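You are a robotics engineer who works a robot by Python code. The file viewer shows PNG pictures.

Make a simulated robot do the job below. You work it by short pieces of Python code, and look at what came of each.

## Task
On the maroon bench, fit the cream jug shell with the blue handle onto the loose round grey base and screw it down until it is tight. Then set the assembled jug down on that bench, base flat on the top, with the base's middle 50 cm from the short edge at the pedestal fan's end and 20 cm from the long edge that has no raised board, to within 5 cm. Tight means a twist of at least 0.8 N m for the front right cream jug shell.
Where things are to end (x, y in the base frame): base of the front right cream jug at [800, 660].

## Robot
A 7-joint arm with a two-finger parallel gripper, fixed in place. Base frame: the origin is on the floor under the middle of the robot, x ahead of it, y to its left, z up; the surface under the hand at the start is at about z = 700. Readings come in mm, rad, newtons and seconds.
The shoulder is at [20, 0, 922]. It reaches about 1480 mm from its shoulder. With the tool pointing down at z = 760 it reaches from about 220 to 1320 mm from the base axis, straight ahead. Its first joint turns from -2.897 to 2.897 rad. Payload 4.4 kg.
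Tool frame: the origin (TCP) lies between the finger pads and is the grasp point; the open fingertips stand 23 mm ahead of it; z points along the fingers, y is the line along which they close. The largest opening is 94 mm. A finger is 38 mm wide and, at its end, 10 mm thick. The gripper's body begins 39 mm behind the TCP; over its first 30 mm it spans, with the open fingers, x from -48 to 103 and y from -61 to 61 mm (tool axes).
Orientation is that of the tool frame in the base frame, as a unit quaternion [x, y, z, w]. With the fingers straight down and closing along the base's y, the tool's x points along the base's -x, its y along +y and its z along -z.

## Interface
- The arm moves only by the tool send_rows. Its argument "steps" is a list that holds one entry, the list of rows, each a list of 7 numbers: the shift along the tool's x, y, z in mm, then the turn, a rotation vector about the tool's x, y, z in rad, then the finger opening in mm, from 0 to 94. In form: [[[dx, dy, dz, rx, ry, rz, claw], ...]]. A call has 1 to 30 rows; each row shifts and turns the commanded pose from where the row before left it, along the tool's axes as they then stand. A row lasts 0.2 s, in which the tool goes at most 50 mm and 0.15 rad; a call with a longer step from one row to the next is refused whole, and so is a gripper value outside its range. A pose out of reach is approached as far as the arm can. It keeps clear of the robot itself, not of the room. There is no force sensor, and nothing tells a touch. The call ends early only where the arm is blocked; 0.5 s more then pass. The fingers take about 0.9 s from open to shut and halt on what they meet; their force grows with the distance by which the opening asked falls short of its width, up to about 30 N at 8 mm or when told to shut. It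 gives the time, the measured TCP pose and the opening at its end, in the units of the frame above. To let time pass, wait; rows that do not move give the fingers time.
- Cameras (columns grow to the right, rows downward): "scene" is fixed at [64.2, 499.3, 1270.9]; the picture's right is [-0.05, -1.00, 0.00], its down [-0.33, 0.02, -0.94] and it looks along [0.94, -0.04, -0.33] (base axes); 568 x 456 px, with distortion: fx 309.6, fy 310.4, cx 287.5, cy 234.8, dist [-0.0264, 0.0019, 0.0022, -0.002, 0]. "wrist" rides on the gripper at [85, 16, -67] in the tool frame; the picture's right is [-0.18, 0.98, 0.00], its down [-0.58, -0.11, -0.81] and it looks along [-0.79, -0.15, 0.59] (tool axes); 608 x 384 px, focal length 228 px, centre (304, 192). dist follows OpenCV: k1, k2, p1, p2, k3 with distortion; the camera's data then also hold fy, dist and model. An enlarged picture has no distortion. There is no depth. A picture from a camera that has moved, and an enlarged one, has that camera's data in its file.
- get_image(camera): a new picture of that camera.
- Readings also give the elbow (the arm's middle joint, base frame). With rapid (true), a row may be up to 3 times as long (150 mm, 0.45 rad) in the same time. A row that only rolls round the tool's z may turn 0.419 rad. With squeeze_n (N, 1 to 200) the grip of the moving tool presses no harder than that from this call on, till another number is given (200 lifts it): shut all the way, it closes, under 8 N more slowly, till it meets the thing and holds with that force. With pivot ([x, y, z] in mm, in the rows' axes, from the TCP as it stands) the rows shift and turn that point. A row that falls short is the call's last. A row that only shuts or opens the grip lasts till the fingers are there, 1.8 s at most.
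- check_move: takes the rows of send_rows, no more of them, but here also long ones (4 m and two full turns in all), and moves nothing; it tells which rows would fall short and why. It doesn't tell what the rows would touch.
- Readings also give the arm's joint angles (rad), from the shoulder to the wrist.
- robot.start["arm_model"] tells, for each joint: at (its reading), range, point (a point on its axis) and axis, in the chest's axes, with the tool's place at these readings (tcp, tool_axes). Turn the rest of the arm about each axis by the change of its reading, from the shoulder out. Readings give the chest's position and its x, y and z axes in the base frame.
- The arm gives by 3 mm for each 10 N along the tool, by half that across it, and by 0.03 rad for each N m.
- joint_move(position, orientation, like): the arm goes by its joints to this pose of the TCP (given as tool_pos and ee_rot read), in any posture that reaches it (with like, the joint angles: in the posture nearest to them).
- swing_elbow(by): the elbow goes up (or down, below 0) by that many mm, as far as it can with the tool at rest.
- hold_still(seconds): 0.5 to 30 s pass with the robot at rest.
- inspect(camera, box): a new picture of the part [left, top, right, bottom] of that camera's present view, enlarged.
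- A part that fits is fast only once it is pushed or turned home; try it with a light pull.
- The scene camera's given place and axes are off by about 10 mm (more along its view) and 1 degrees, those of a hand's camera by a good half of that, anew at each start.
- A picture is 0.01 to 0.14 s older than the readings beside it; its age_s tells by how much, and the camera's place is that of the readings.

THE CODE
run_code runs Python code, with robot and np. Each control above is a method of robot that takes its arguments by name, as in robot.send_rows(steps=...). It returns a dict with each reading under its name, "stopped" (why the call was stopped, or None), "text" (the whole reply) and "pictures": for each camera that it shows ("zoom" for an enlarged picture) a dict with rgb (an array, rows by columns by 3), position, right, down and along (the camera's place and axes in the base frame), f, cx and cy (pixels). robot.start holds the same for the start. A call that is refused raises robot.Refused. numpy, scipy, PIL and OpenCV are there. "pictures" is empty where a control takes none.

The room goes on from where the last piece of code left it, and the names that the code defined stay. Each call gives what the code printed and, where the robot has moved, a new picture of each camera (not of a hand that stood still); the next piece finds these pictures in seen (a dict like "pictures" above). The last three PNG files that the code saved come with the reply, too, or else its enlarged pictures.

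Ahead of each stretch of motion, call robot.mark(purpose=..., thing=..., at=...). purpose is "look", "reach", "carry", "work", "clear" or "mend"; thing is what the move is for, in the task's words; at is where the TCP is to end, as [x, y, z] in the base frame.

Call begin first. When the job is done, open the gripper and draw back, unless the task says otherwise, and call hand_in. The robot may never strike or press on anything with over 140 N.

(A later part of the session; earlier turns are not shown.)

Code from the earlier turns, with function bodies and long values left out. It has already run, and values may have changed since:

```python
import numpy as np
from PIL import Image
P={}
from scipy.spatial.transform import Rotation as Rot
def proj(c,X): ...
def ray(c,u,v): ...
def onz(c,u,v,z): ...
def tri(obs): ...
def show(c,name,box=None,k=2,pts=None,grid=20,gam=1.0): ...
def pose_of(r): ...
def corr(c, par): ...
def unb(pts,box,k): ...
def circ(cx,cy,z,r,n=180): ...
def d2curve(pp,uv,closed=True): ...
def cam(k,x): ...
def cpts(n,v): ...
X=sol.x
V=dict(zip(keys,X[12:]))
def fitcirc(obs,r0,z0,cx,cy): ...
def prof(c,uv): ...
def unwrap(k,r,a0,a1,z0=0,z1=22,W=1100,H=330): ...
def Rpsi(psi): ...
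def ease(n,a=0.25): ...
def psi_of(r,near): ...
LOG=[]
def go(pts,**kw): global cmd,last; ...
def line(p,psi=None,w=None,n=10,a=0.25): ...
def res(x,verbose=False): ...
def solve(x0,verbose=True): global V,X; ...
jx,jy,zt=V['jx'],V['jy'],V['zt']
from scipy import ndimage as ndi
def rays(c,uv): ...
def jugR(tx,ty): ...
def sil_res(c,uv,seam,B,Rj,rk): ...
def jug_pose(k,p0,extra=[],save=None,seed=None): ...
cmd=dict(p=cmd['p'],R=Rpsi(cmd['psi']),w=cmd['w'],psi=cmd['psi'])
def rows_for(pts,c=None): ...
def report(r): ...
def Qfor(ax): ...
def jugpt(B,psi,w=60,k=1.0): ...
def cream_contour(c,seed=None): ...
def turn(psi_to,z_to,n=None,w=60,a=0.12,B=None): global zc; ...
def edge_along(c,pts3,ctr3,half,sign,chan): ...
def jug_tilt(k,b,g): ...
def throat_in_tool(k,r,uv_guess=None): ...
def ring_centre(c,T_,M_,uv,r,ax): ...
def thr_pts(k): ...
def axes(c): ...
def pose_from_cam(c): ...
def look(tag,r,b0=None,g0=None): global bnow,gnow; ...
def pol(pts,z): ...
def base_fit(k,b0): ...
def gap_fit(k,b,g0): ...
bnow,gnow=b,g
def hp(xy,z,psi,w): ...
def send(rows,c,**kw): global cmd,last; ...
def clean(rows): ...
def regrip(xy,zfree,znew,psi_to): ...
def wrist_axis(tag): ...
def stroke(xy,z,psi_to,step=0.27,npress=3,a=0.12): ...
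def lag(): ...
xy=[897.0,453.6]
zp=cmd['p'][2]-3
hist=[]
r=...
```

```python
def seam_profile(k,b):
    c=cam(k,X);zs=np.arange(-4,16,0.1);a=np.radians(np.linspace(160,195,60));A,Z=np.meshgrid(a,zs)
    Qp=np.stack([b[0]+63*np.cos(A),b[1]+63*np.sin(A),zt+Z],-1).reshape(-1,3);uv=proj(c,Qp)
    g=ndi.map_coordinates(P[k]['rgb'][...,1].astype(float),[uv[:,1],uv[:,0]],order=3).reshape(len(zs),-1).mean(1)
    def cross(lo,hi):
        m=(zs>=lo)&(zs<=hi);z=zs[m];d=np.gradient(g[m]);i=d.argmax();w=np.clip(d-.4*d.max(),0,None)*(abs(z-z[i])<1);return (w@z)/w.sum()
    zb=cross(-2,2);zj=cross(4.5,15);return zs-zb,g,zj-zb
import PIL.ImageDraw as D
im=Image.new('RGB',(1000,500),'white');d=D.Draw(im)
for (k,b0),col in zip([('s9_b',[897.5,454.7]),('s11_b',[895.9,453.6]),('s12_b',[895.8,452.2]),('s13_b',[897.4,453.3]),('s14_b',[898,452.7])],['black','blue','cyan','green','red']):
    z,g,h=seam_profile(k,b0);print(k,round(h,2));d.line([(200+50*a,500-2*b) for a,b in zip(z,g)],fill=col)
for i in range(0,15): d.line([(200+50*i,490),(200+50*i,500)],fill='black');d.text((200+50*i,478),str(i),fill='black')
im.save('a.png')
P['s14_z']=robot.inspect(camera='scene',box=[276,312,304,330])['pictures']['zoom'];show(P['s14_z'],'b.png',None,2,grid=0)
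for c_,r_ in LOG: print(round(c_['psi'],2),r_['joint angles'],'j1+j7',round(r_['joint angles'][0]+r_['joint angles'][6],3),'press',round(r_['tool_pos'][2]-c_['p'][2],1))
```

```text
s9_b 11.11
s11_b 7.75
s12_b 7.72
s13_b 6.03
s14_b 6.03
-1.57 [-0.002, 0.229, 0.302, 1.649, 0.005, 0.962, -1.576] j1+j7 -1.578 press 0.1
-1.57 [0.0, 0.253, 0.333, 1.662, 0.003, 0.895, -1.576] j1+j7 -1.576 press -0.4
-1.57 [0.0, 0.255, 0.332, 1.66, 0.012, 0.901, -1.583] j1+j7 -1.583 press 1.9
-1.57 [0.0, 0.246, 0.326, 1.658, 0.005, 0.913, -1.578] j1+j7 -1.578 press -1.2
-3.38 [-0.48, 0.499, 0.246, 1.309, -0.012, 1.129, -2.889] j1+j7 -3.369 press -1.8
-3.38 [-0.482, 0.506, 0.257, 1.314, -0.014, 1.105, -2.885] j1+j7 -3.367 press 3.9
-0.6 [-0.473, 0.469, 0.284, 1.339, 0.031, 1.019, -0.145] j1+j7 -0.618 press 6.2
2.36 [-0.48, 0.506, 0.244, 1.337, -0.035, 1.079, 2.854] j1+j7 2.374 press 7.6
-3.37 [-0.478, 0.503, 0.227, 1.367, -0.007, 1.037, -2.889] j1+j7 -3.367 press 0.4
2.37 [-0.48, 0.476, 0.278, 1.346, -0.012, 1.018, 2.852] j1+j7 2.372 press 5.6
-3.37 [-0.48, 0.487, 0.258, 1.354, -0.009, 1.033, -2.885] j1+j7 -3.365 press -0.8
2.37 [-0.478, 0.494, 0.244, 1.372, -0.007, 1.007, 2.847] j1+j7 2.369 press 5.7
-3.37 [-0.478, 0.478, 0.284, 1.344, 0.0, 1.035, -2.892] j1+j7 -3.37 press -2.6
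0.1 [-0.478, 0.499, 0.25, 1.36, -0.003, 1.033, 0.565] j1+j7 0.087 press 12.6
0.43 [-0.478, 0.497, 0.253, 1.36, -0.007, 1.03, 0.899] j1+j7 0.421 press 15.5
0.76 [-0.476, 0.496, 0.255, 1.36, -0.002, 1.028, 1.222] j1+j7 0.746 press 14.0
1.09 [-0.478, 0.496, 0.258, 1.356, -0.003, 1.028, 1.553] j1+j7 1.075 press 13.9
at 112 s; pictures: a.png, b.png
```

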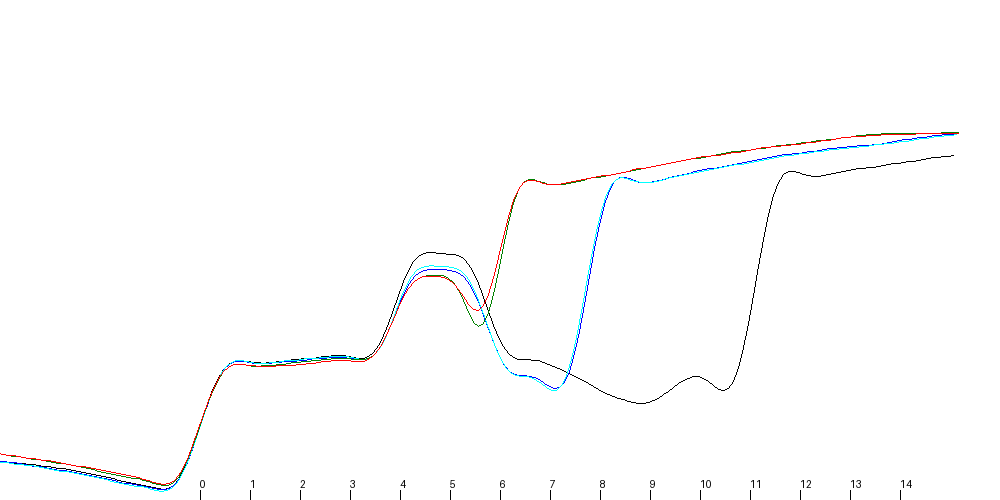

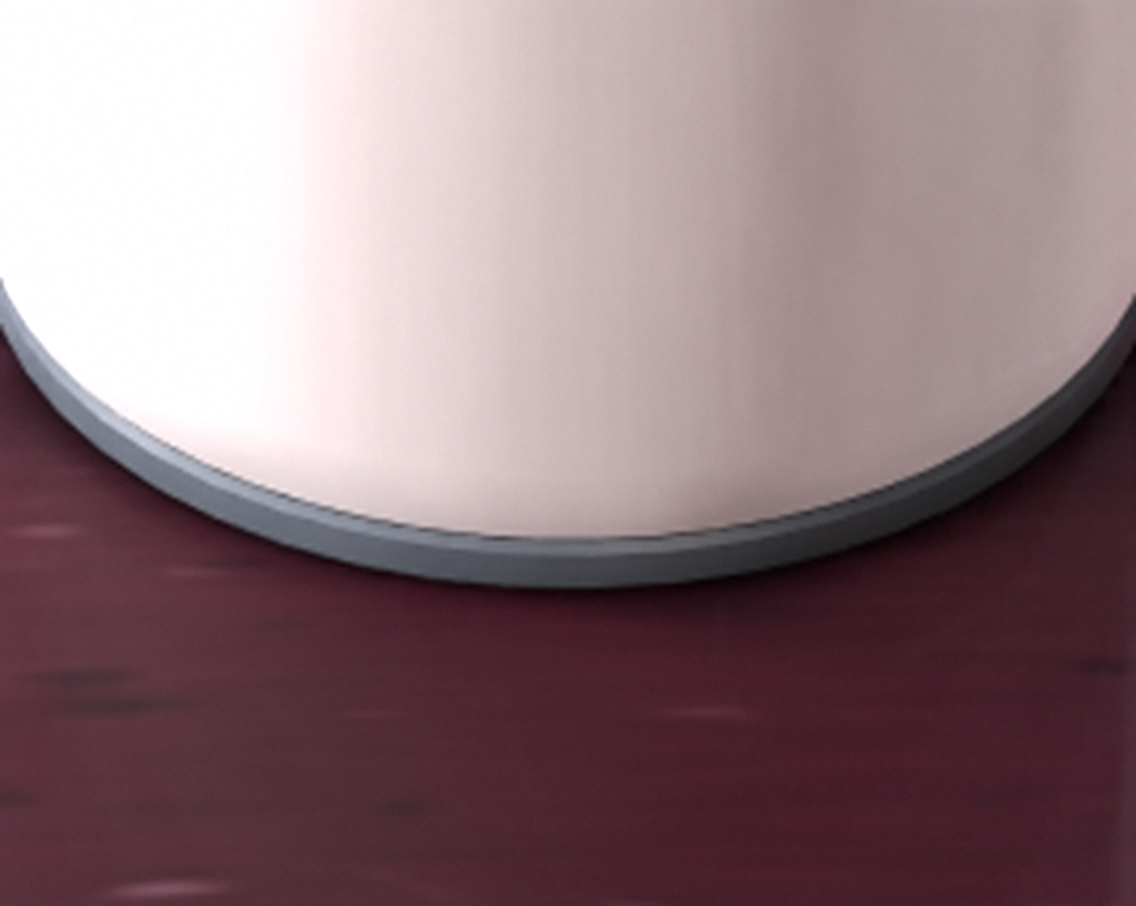

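```python
print('before',np.round(lag(),4))
def tighten(dz,dpsi,npress=3,nturn=4,xy=None):
    ps=cmd['psi'];p0=cmd['p'];xy=p0[:2] if xy is None else np.array(xy,float)
    pts=[hp(p0[:2]+(xy-p0[:2])*k,p0[2]-dz*k,ps,60) for k in ease(npress,0.5)] if npress else []
    pts+=[hp(xy,p0[2]-dz,ps+dpsi*k,60) for k in ease(nturn,0.3)]
    rows,c=rows_for(pts);robot.mark(purpose='work',thing='cream jug shell',at=pts[-1][0].tolist())
    r=send(clean(rows),c);print('lag, press',np.round(lag(),4));return r
r=tighten(9,0.35)
look('s15',r,g0=6);t15,T15,M15=wrist_axis('w15_m');print(seam_profile('s15_b',bnow)[2],np.round(lag(),4))
```

```text
before [5.70000e-03 1.45076e+01]
t 115.7 pos [898.3 453.5 977.7] pos-cmd [ 1.3 -0.1 22.6] rot-cmd (base axes; +z = lag of a clockwise turn) [ 0.0017 -0.0041  0.0221] psi 1.44 w 46.2 j7 1.892 stopped None
lag, press [ 0.0239 22.2727]
s15 base [898.1 452.9] gap 4.24 dy 3.28 tilt [0.0148 0.0032] TCP over shell bottom 272.9
hand [897.2 452.6 977.6] throat in hand (array([ 1.1, -0.1, 26.3]), np.float64(0.46)) in base [897.1 453.8 951.3]
5.904975004034222 [1.18000e-02 2.28043e+01]
at 118 s; pictures: scene, wrist, c.png, a.png
```

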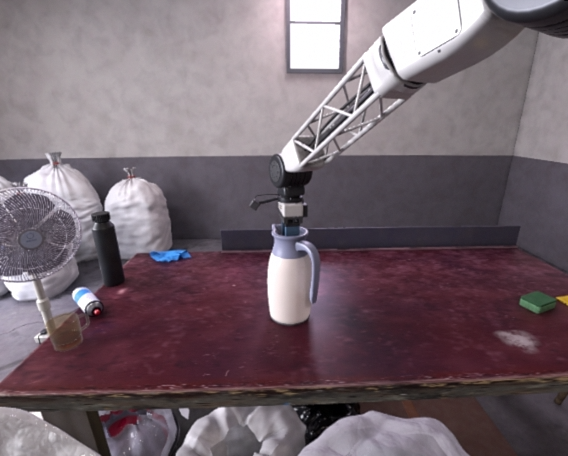

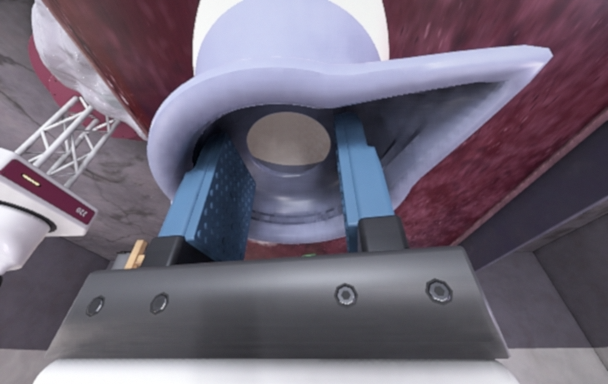

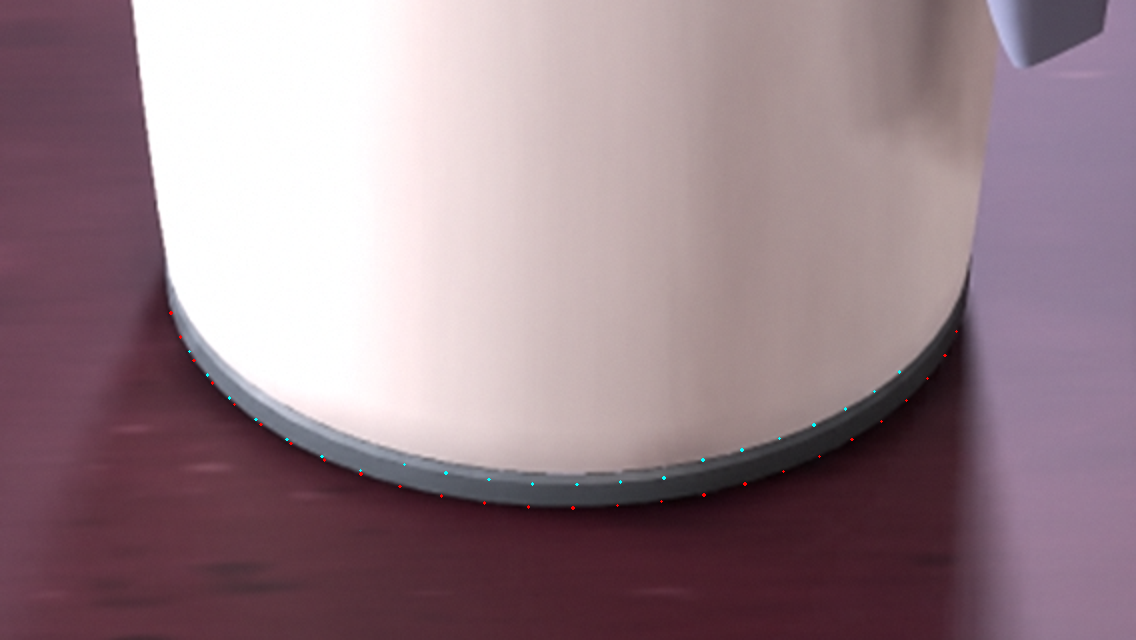

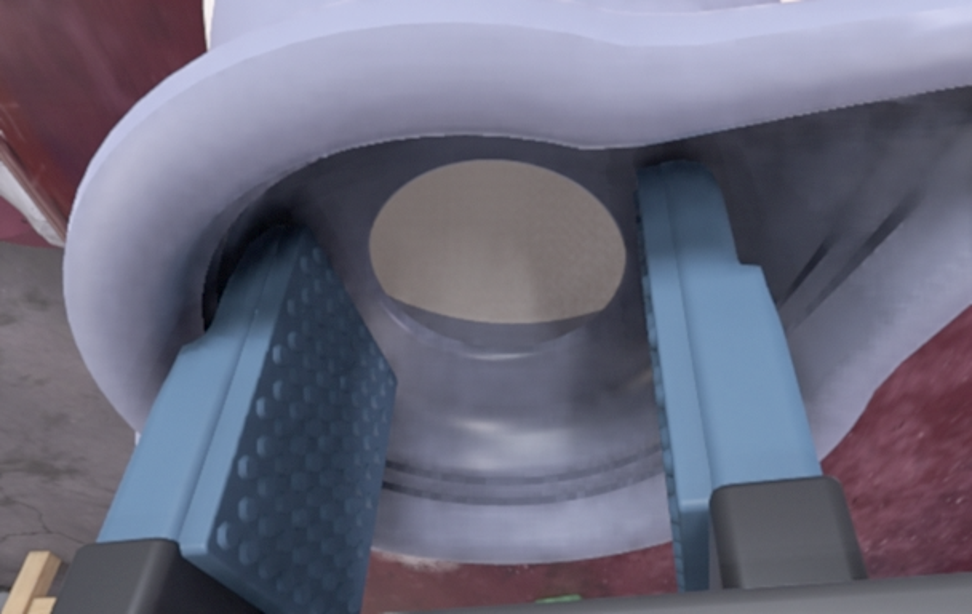

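```python
r=tighten(8.5,0.5,nturn=5,xy=[897.3,453.5])
L=[lag()[0] for i in range(4)];print(np.round(L,4))
look('s16',r,g0=6);t16,T16,M16=wrist_axis('w16_m');print(seam_profile('s16_b',bnow)[2],np.round(lag(),4))
im=Image.new('RGB',(1000,500),'white');d=D.Draw(im)
for (k,b0),col in zip([('s13_b',[897.4,453.3]),('s14_b',[898,452.7]),('s15_b',[898.1,452.9]),('s16_b',bnow)],['black','blue','green','red']):
    z,g,h=seam_profile(k,b0);print(k,round(h,2),g[(z>5)&(z<6.2)].min().round(1),g[(z>4)&(z<7)].mean().round(1));d.line([(-300+150*a,700-4*b) for a,b in zip(z,g)],fill=col)
im.save('a.png')
```

```text
t 120.0 pos [899.4 455.5 977.1] pos-cmd [ 2.1  2.  30.5] rot-cmd (base axes; +z = lag of a clockwise turn) [ 0.0023 -0.0033  0.0282] psi 1.94 w 46.3 j7 2.388 stopped None
lag, press [2.82000e-02 3.06956e+01]
[0.0272 0.0263 0.0277 0.0268]
s16 base [899.3 453.8] gap 3.56 dy 3.61 tilt [0.0213 0.0009] TCP over shell bottom 273.0
hand [897.7 452.6 977.8] throat in hand (array([ 0.6, -0.3, 27.1]), np.float64(0.3)) in base [897.8 453.4 950.7]
5.815085090498775 [1.14000e-02 3.14941e+01]
s13_b 6.03 86.6 120.1
s14_b 6.03 94.7 122.1
s15_b 5.9 102.0 124.1
s16_b 5.82 104.1 127.6
at 123 s; pictures: scene, wrist, c.png, a.png
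```

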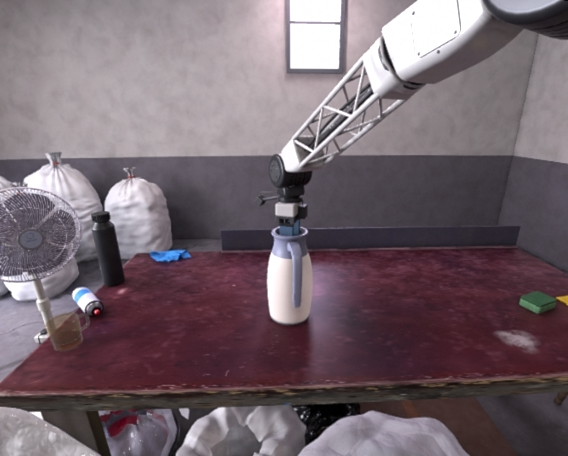

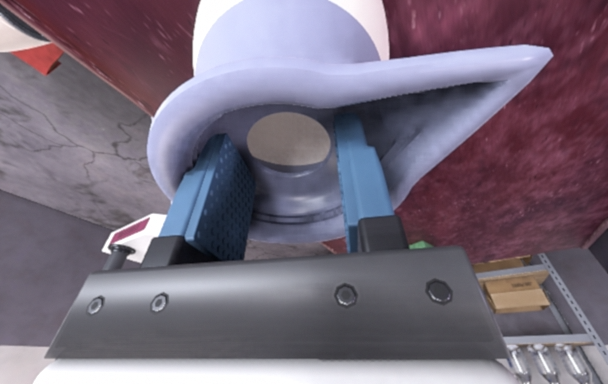

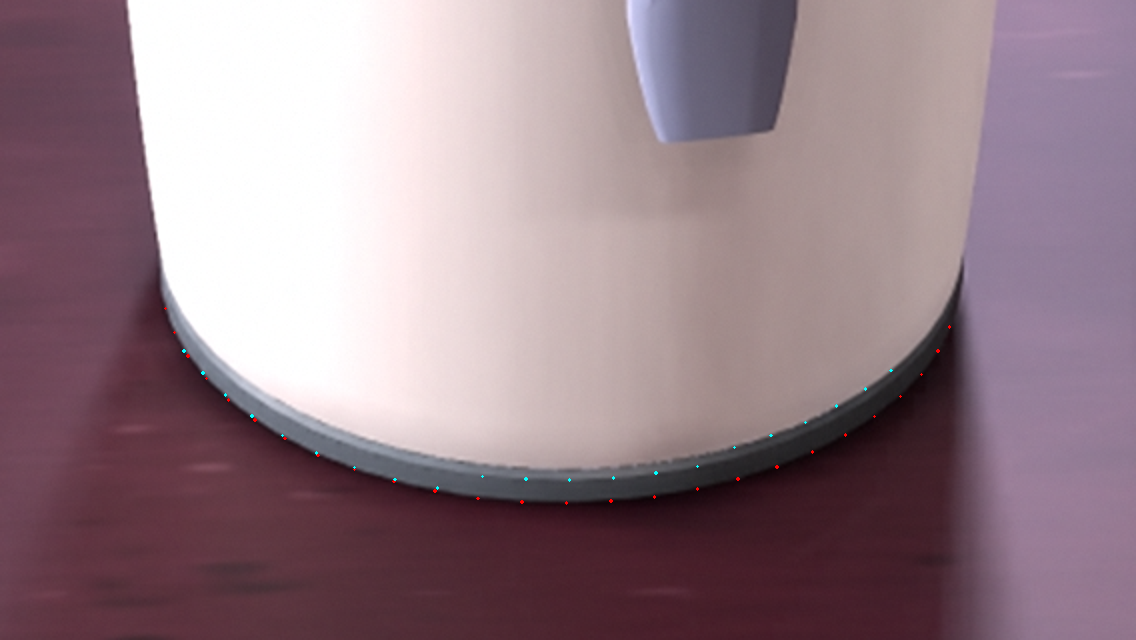

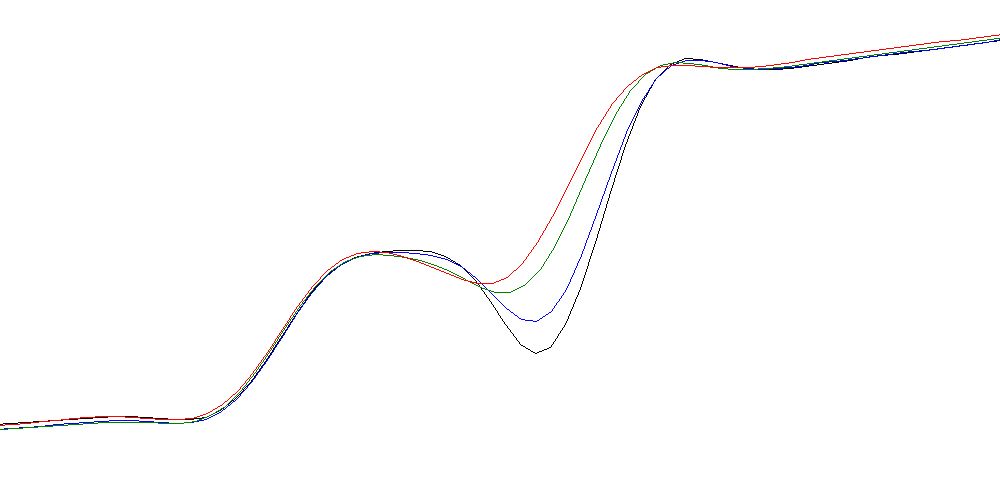

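```python
r=tighten(3.5,0.43,npress=4,nturn=4,xy=[898.0,454.0])
L=[lag()[0] for i in range(3)];print(np.round(L,4))
P['s17_b']=robot.inspect(camera='scene',box=[262,293,318,333])['pictures']['zoom']
bnow,_=base_fit('s17_b',bnow);z,g,h=seam_profile('s17_b',bnow);print(bnow.round(1),round(h,2),g[(z>5)&(z<6.2)].min().round(1),g[(z>4)&(z<7)].mean().round(1))
t17,T17,M17=wrist_axis('w17_m');show(P['s17_b'],'c.png',(0,100,568,420),2,grid=0)
```

```text
t 124.7 pos [899.9 455.7 977.1] pos-cmd [ 1.9  1.7 34. ] rot-cmd (base axes; +z = lag of a clockwise turn) [ 0.0004 -0.0063  0.0321] psi 2.37 w 46.3 j7 2.815 stopped None
lag, press [3.26000e-02 3.42499e+01]
[0.0314 0.0304 0.0308]
[900.1 453.6] 5.72 103.7 128.6
hand [898.5 453.3 977.5] throat in hand (array([ 0.5, -0.4, 27.2]), np.float64(0.34)) in base [898.8 453.9 950.3]
at 126 s; pictures: scene, wrist, a.png, c.png
```

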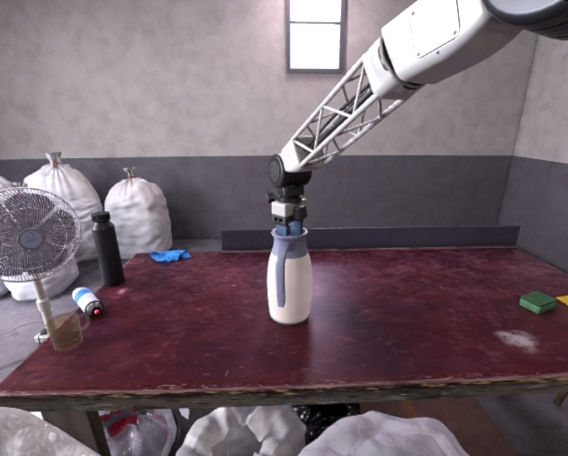

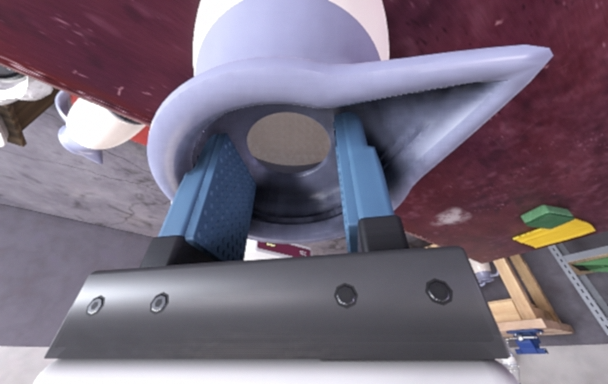

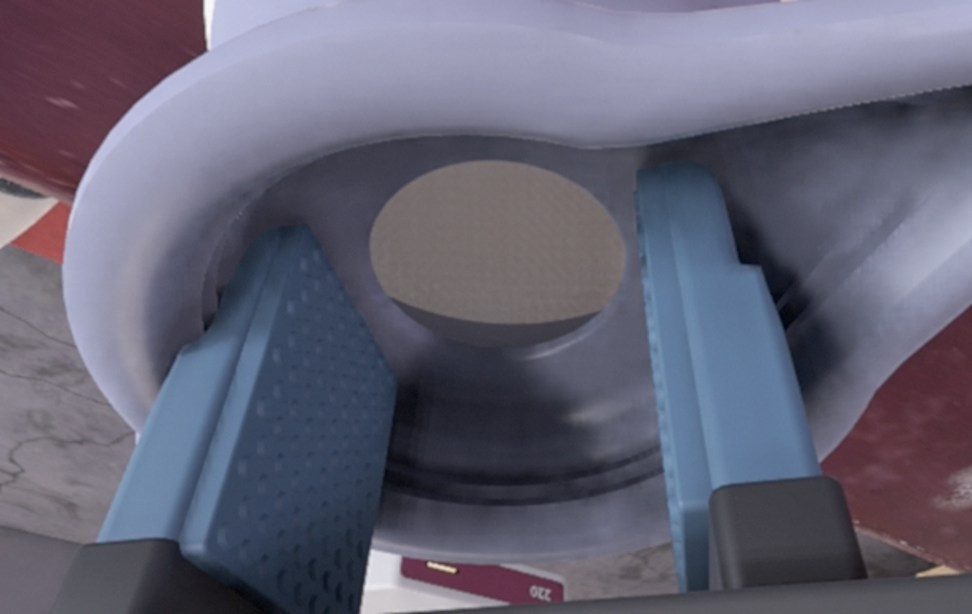

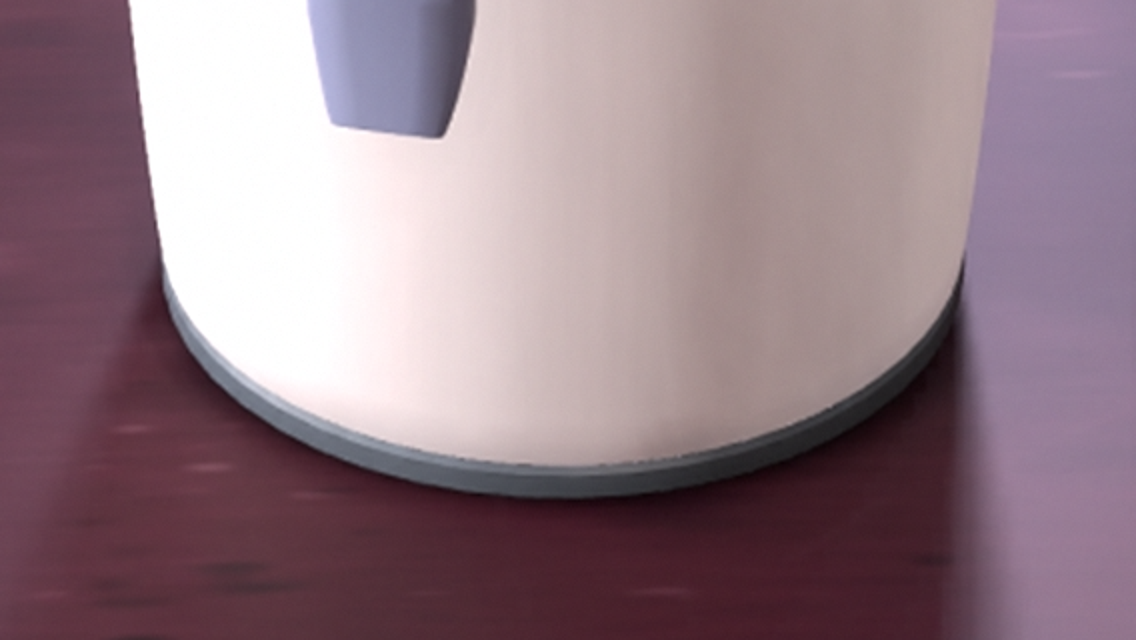

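```python
p0=cmd['p'];ps=cmd['psi'];xy=np.array([899.0,454.0])
zs=[p0[2]+(977.5-p0[2])*k for k in (0.12,0.36,0.62,0.83,0.96)]+[980,984,988.5,992,993.5]
pts=[hp(xy,z,ps,60) for z in zs]
rows,c=rows_for(pts);robot.mark(purpose='carry',thing='assembled jug',at=pts[-1][0].tolist())
r=send(clean(rows),c)
P['s18']=robot.inspect(camera='scene',box=[225,190,355,335])['pictures']['zoom']
P['s18_b']=robot.inspect(camera='scene',box=[262,288,318,333])['pictures']['zoom']
t18,T18,M18=wrist_axis('w18_m');show(P['s18_b'],'c.png',None,2,grid=0);show(P['s18'],'b.png',(150,0,430,453),2,grid=0)
```

```text
t 127.8 pos [898.8 453.9 991.1] pos-cmd [-0.2 -0.1 -2.4] rot-cmd (base axes; +z = lag of a clockwise turn) [-0.0014 -0.0071  0.0017] psi 2.37 w 46.2 j7 2.848 stopped None
hand [895.9 452.2 992.3] throat in hand (array([ 0.6, -0.3, 27.2]), np.float64(0.33)) in base [896.4 452.8 965.1]
at 128 s; pictures: scene, wrist, a.png, c.png, b.png
```

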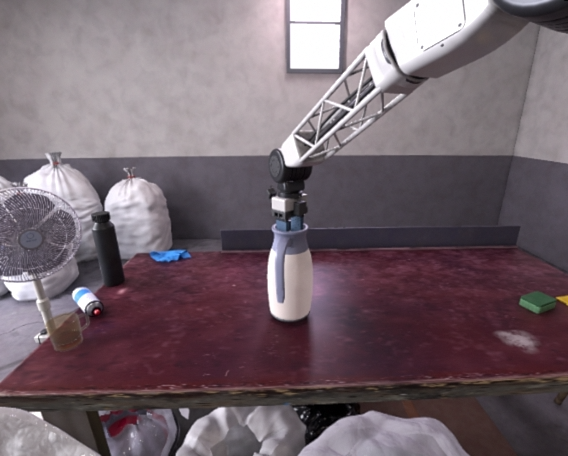

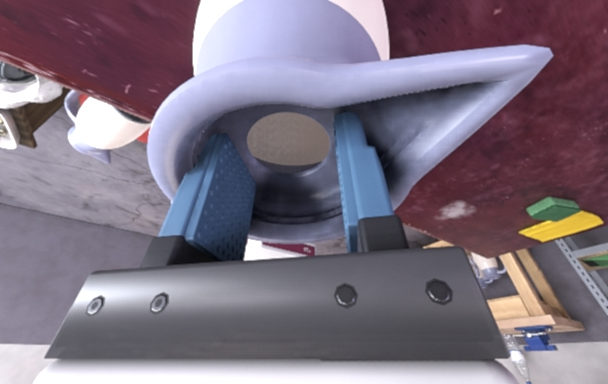

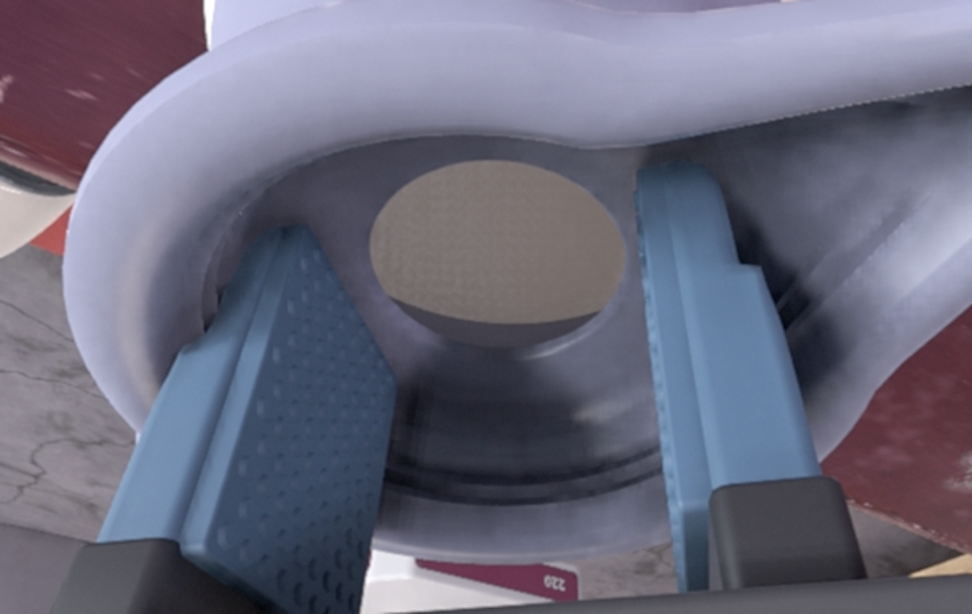

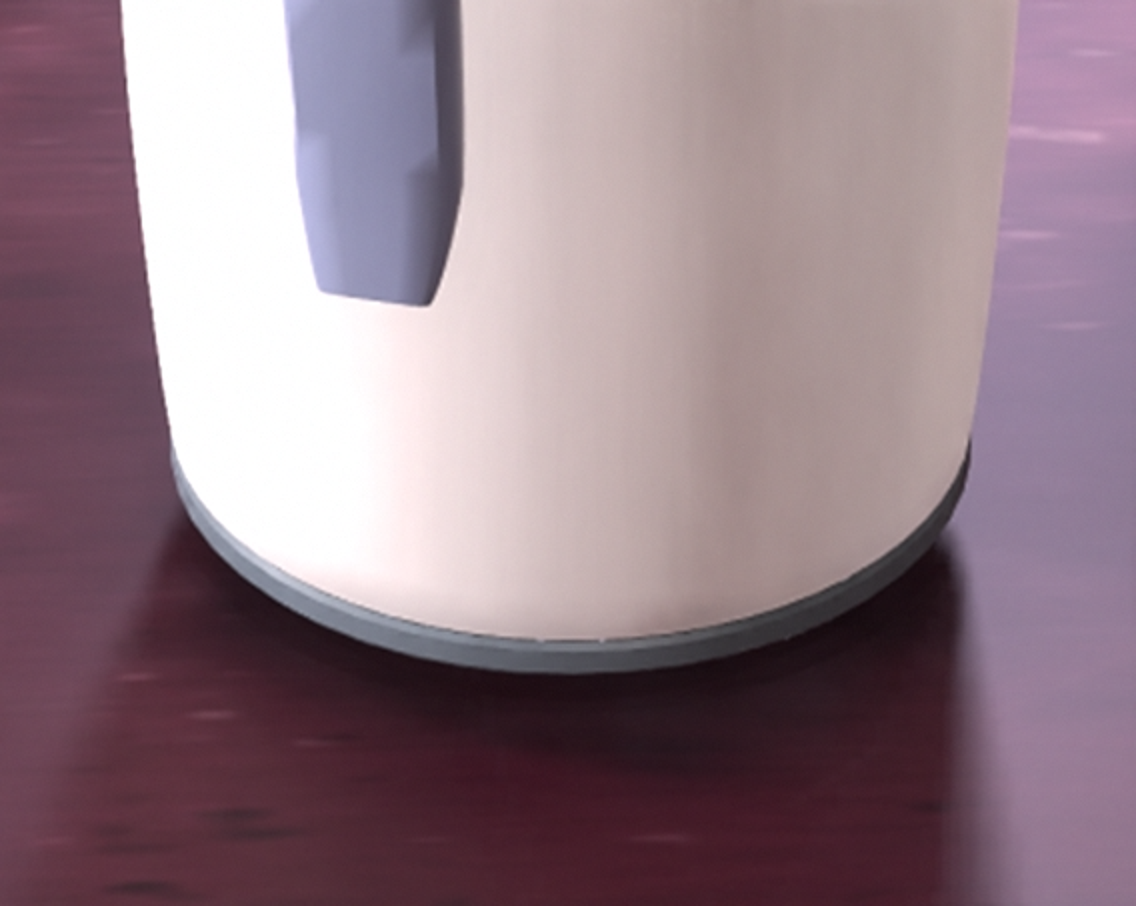

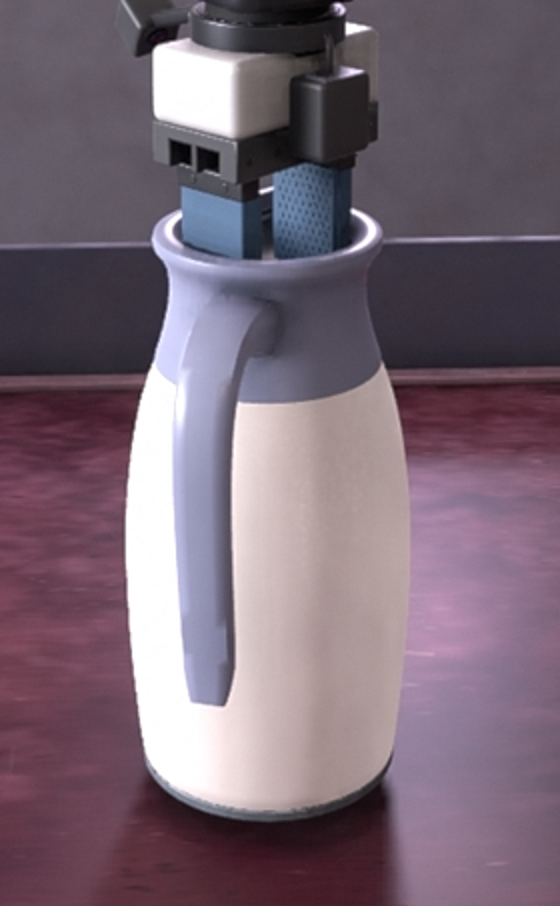

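```python
p0=cmd['p'];ps=cmd['psi'];g=np.array([800.,660.]);n=13;pts=[]
for i,k in enumerate(ease(n,0.4)):
    t=(i+1)/n;pts.append(hp(p0[:2]+(g-p0[:2])*k,p0[2]+(989-p0[2])*t+16*np.sin(np.pi*t),ps+(2.03-ps)*k,60))
pts+=[hp(g,z,2.03,60) for z in (984.5,981,978.7,977.2)]
rows,c=rows_for(pts);print(np.abs(rows).max(0).round(3),robot.check_move(steps=[rows])['text'])
robot.mark(purpose='carry',thing='assembled jug',at=pts[-1][0].tolist())
r=send(clean(rows),c)
u=proj(cam('s0',X),[800,660,zt])[0];print(u)
bx=[int(u[0]-36),int(u[1]-28),int(u[0]+36),int(u[1]+24)]
P['s19_b']=robot.inspect(camera='scene',box=bx)['pictures']['zoom']
b,uvb=base_fit('s19_b',[800,660]);print('base at',b.round(1));show(P['s19_b'],'c.png',None,2,grid=0,pts=[uvb[::3]])
```

```text
[1.4427e+01 2.6629e+01 4.5000e+00 0.0000e+00 0.0000e+00 4.4000e-02
 6.0000e+01] every row is in reach
t 133.8 pos [798.6 660.  979. ] pos-cmd [-1.4  0.   1.8] rot-cmd (base axes; +z = lag of a clockwise turn) [-0.0013 -0.0055 -0.0016] psi 2.03 w 46.2 j7 2.737 stopped None
[219.63325995 335.23439288]
base at [801.7 658. ]
at 134 s; pictures: scene, wrist, c.png
```

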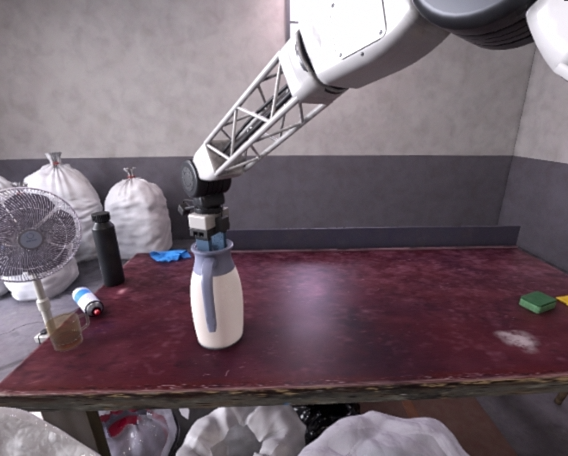

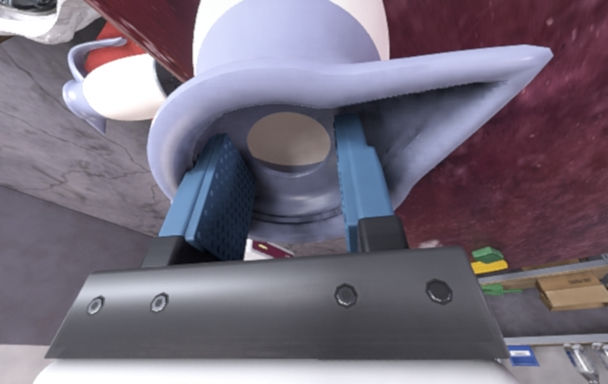

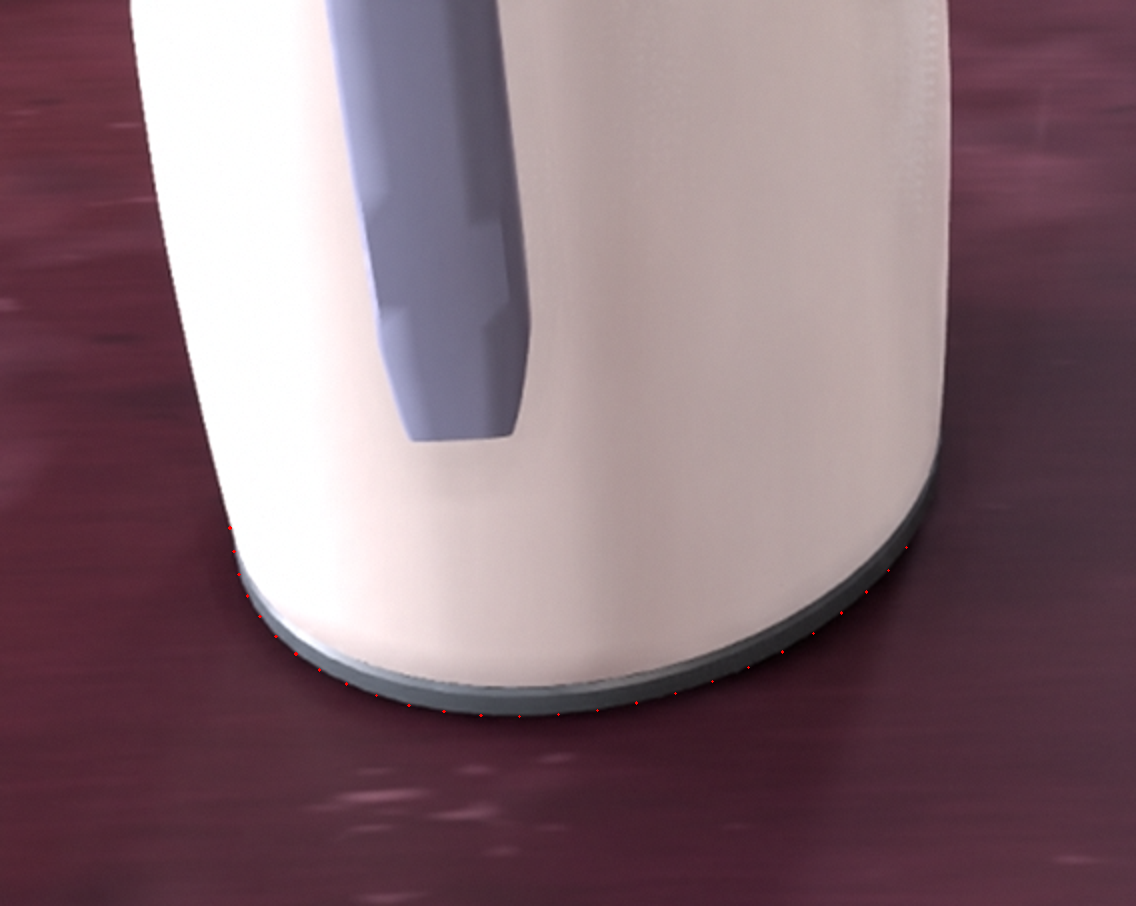

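```python
ps=cmd['psi'];g=cmd['p'][:2]
pts=[hp(g,cmd['p'][2],ps,30)]+[hp(g,z,ps,30) for z in (984,999,1019)]+[hp(g+[-4,-3],1043,ps,45),hp(g+[-12,-10],1067,ps,70),hp(g+[-22,-18],1088,ps,94),hp(g+[-30,-25],1102,ps,94),hp(g+[-34,-28],1108,ps,94)]
rows,c=rows_for(pts);robot.mark(purpose='clear',thing='assembled jug',at=pts[-1][0].tolist())
r=send(clean(rows),c)
P['s20_b']=robot.inspect(camera='scene',box=bx)['pictures']['zoom']
b,uvb=base_fit('s20_b',[801,659]);print('base at',b.round(1),'seam',round(seam_profile('s20_b',b)[2],2),'from edges',round(V['yl']-b[1]),round(b[0]-V['xn']))
P['s20']=robot.inspect(camera='scene',box=[130,170,300,365])['pictures']['zoom'];show(P['s20'],'b.png',None,2,grid=0)
print('tilt',jug_tilt('s20',b,6.1))
now=robot.get_image(camera='scene')['pictures']['scene']['rgb']
Image.fromarray(np.hstack([P['s0']['rgb'],now])).save('a.png')
```

```text
t 137.0 pos [ 764.9  632.1 1107.6] pos-cmd [-1.1  0.1 -0.4] rot-cmd (base axes; +z = lag of a clockwise turn) [ 0.0032 -0.0051 -0.0033] psi 2.03 w 93.6 j7 2.735 stopped None
base at [803.8 656.9] seam 6.08 from edges 499 201
tilt (array([0.00286681, 0.00033789]), np.float64(0.31688785184750823))
at 137 s; pictures: scene, wrist, b.png, a.png
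```

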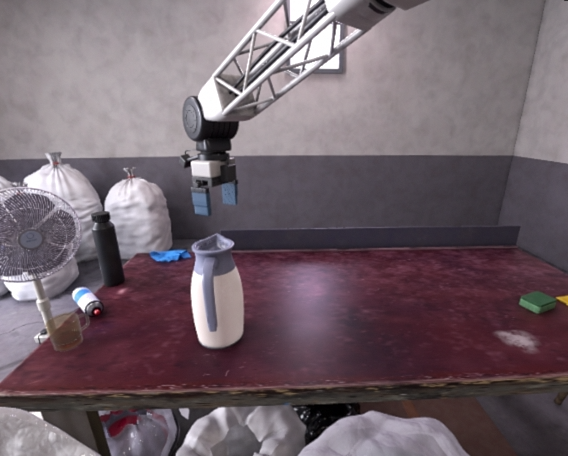

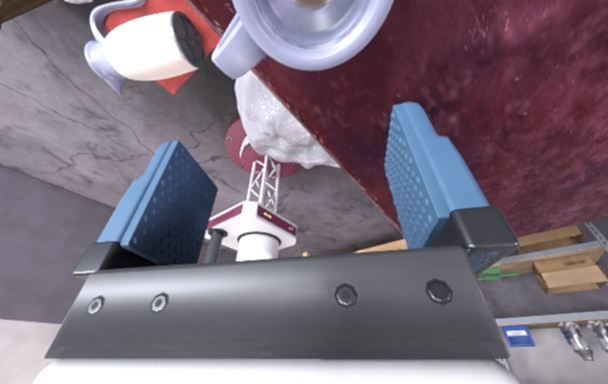

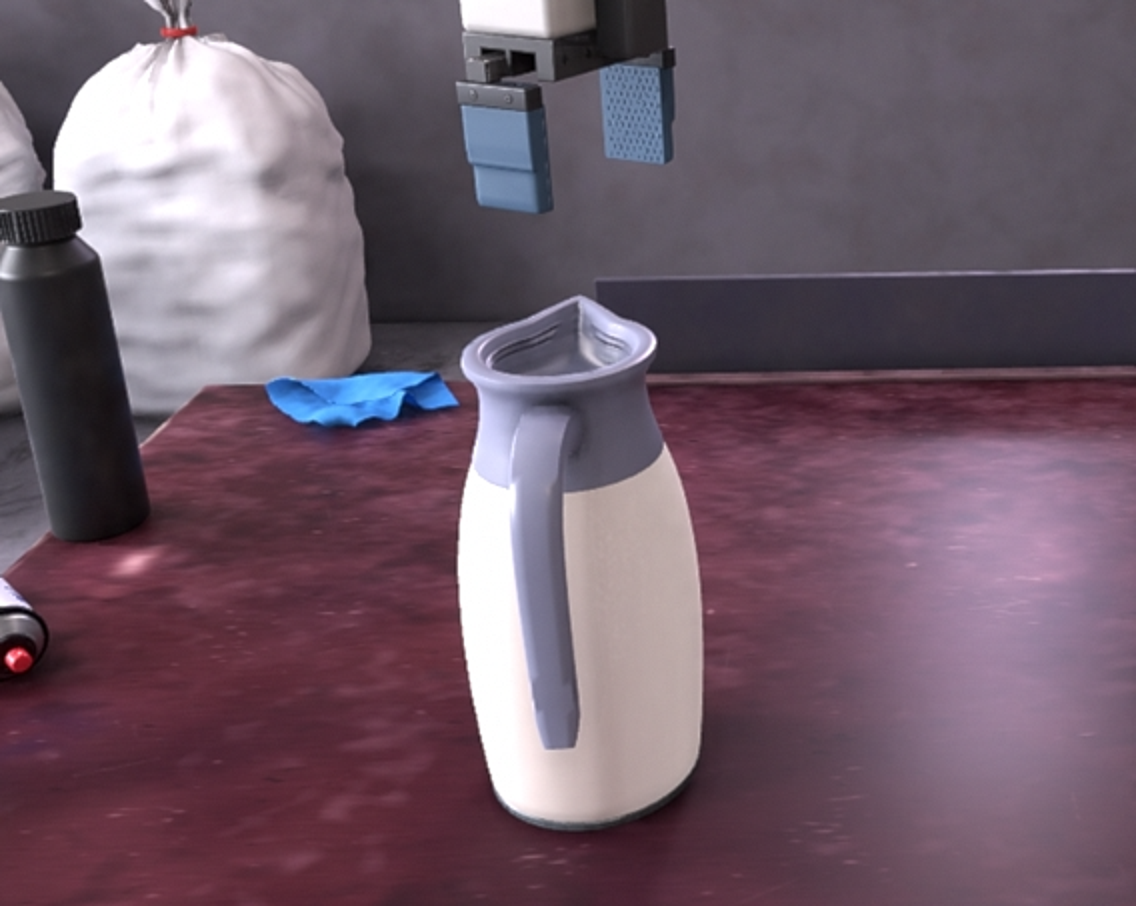

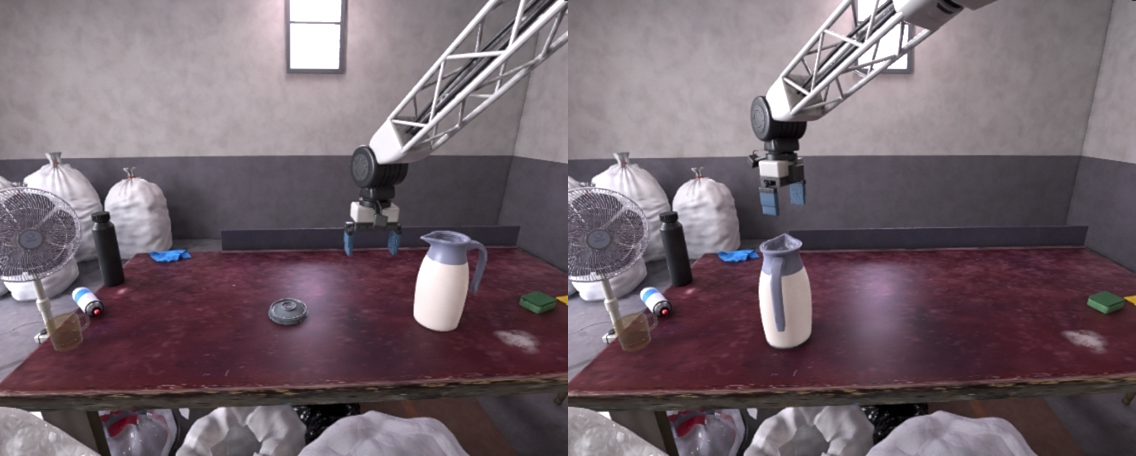

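```python
b18,_=base_fit('s18_b',[920,452]);sc=np.linalg.norm(np.r_[899,453,zt+14]-cam('s0',X)['position'])/np.linalg.norm(np.r_[b18,zt]-cam('s0',X)['position'])
print('lifted',b18.round(1),seam_profile('s18_b',b18)[2]*sc)
u=proj(cam('s0',X),[b[0]-40,b[1]-8,zt+4])[0]
P['s21_b']=robot.inspect(camera='scene',box=[int(u[0]-28),int(u[1]-22),int(u[0]+28),int(u[1]+18)])['pictures']['zoom']
b21,_=base_fit('s21_b',b);print('now',b21.round(1),seam_profile('s21_b',b21)[2])
im=Image.new('RGB',(1000,500),'white');d=D.Draw(im)
for (k,b0,k2),col in zip([('s13_b',[897.4,453.3],1),('s17_b',[900.1,453.6],1),('s18_b',b18,sc),('s21_b',b21,1)],['black','blue','green','red']):
    z,g_,h=seam_profile(k,b0);d.line([(50+110*a*k2,620-3.2*v) for a,v in zip(z,g_)],fill=col)
im.save('a.png');show(P['s21_b'],'b.png',None,2,grid=0)
```

```text
lifted [917.8 451.9] 5.976307872518082
now [803.7 656.8] 6.084606839930564
at 137 s; pictures: a.png, b.png
```

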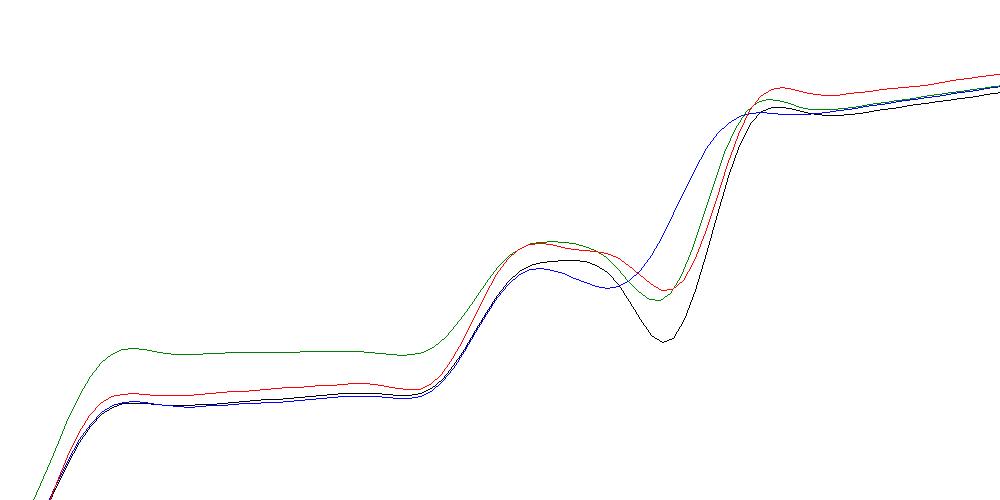

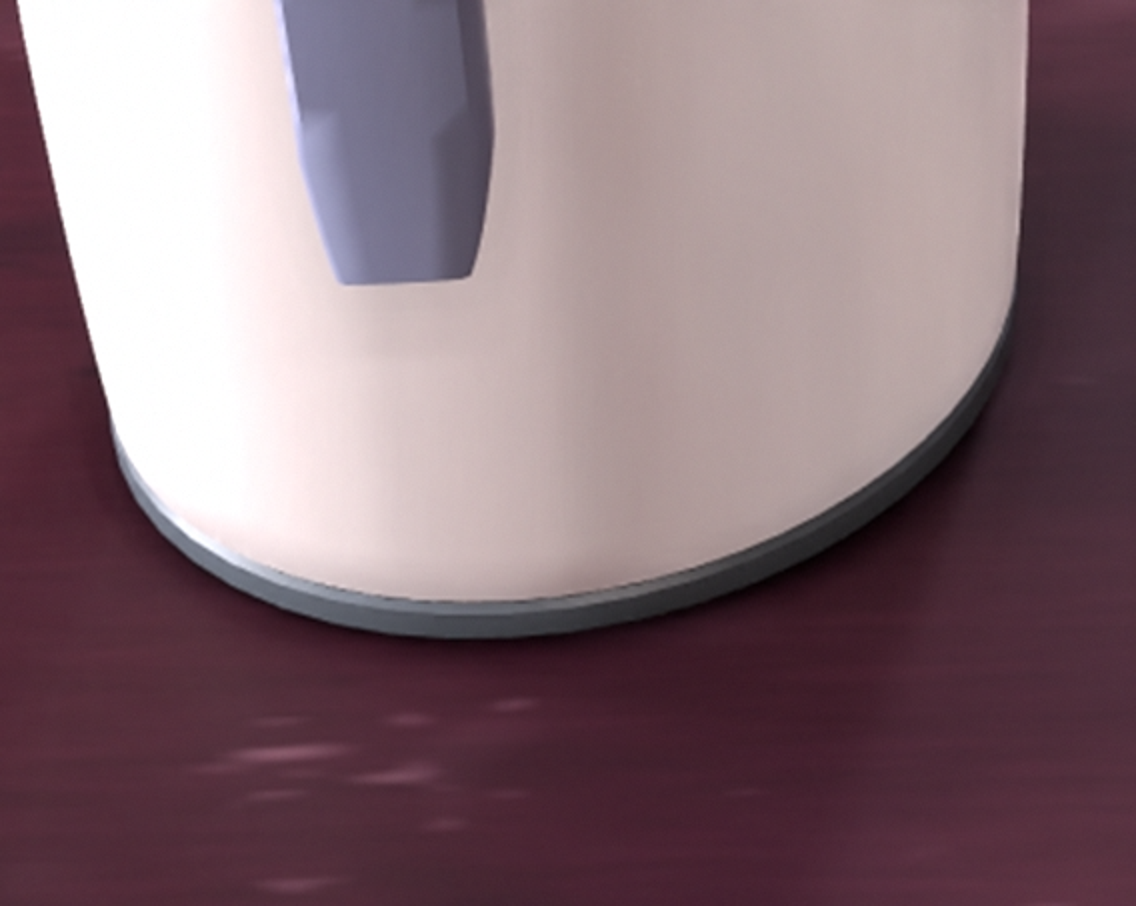

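Request:
hand_in()

```text
Handed in.
```

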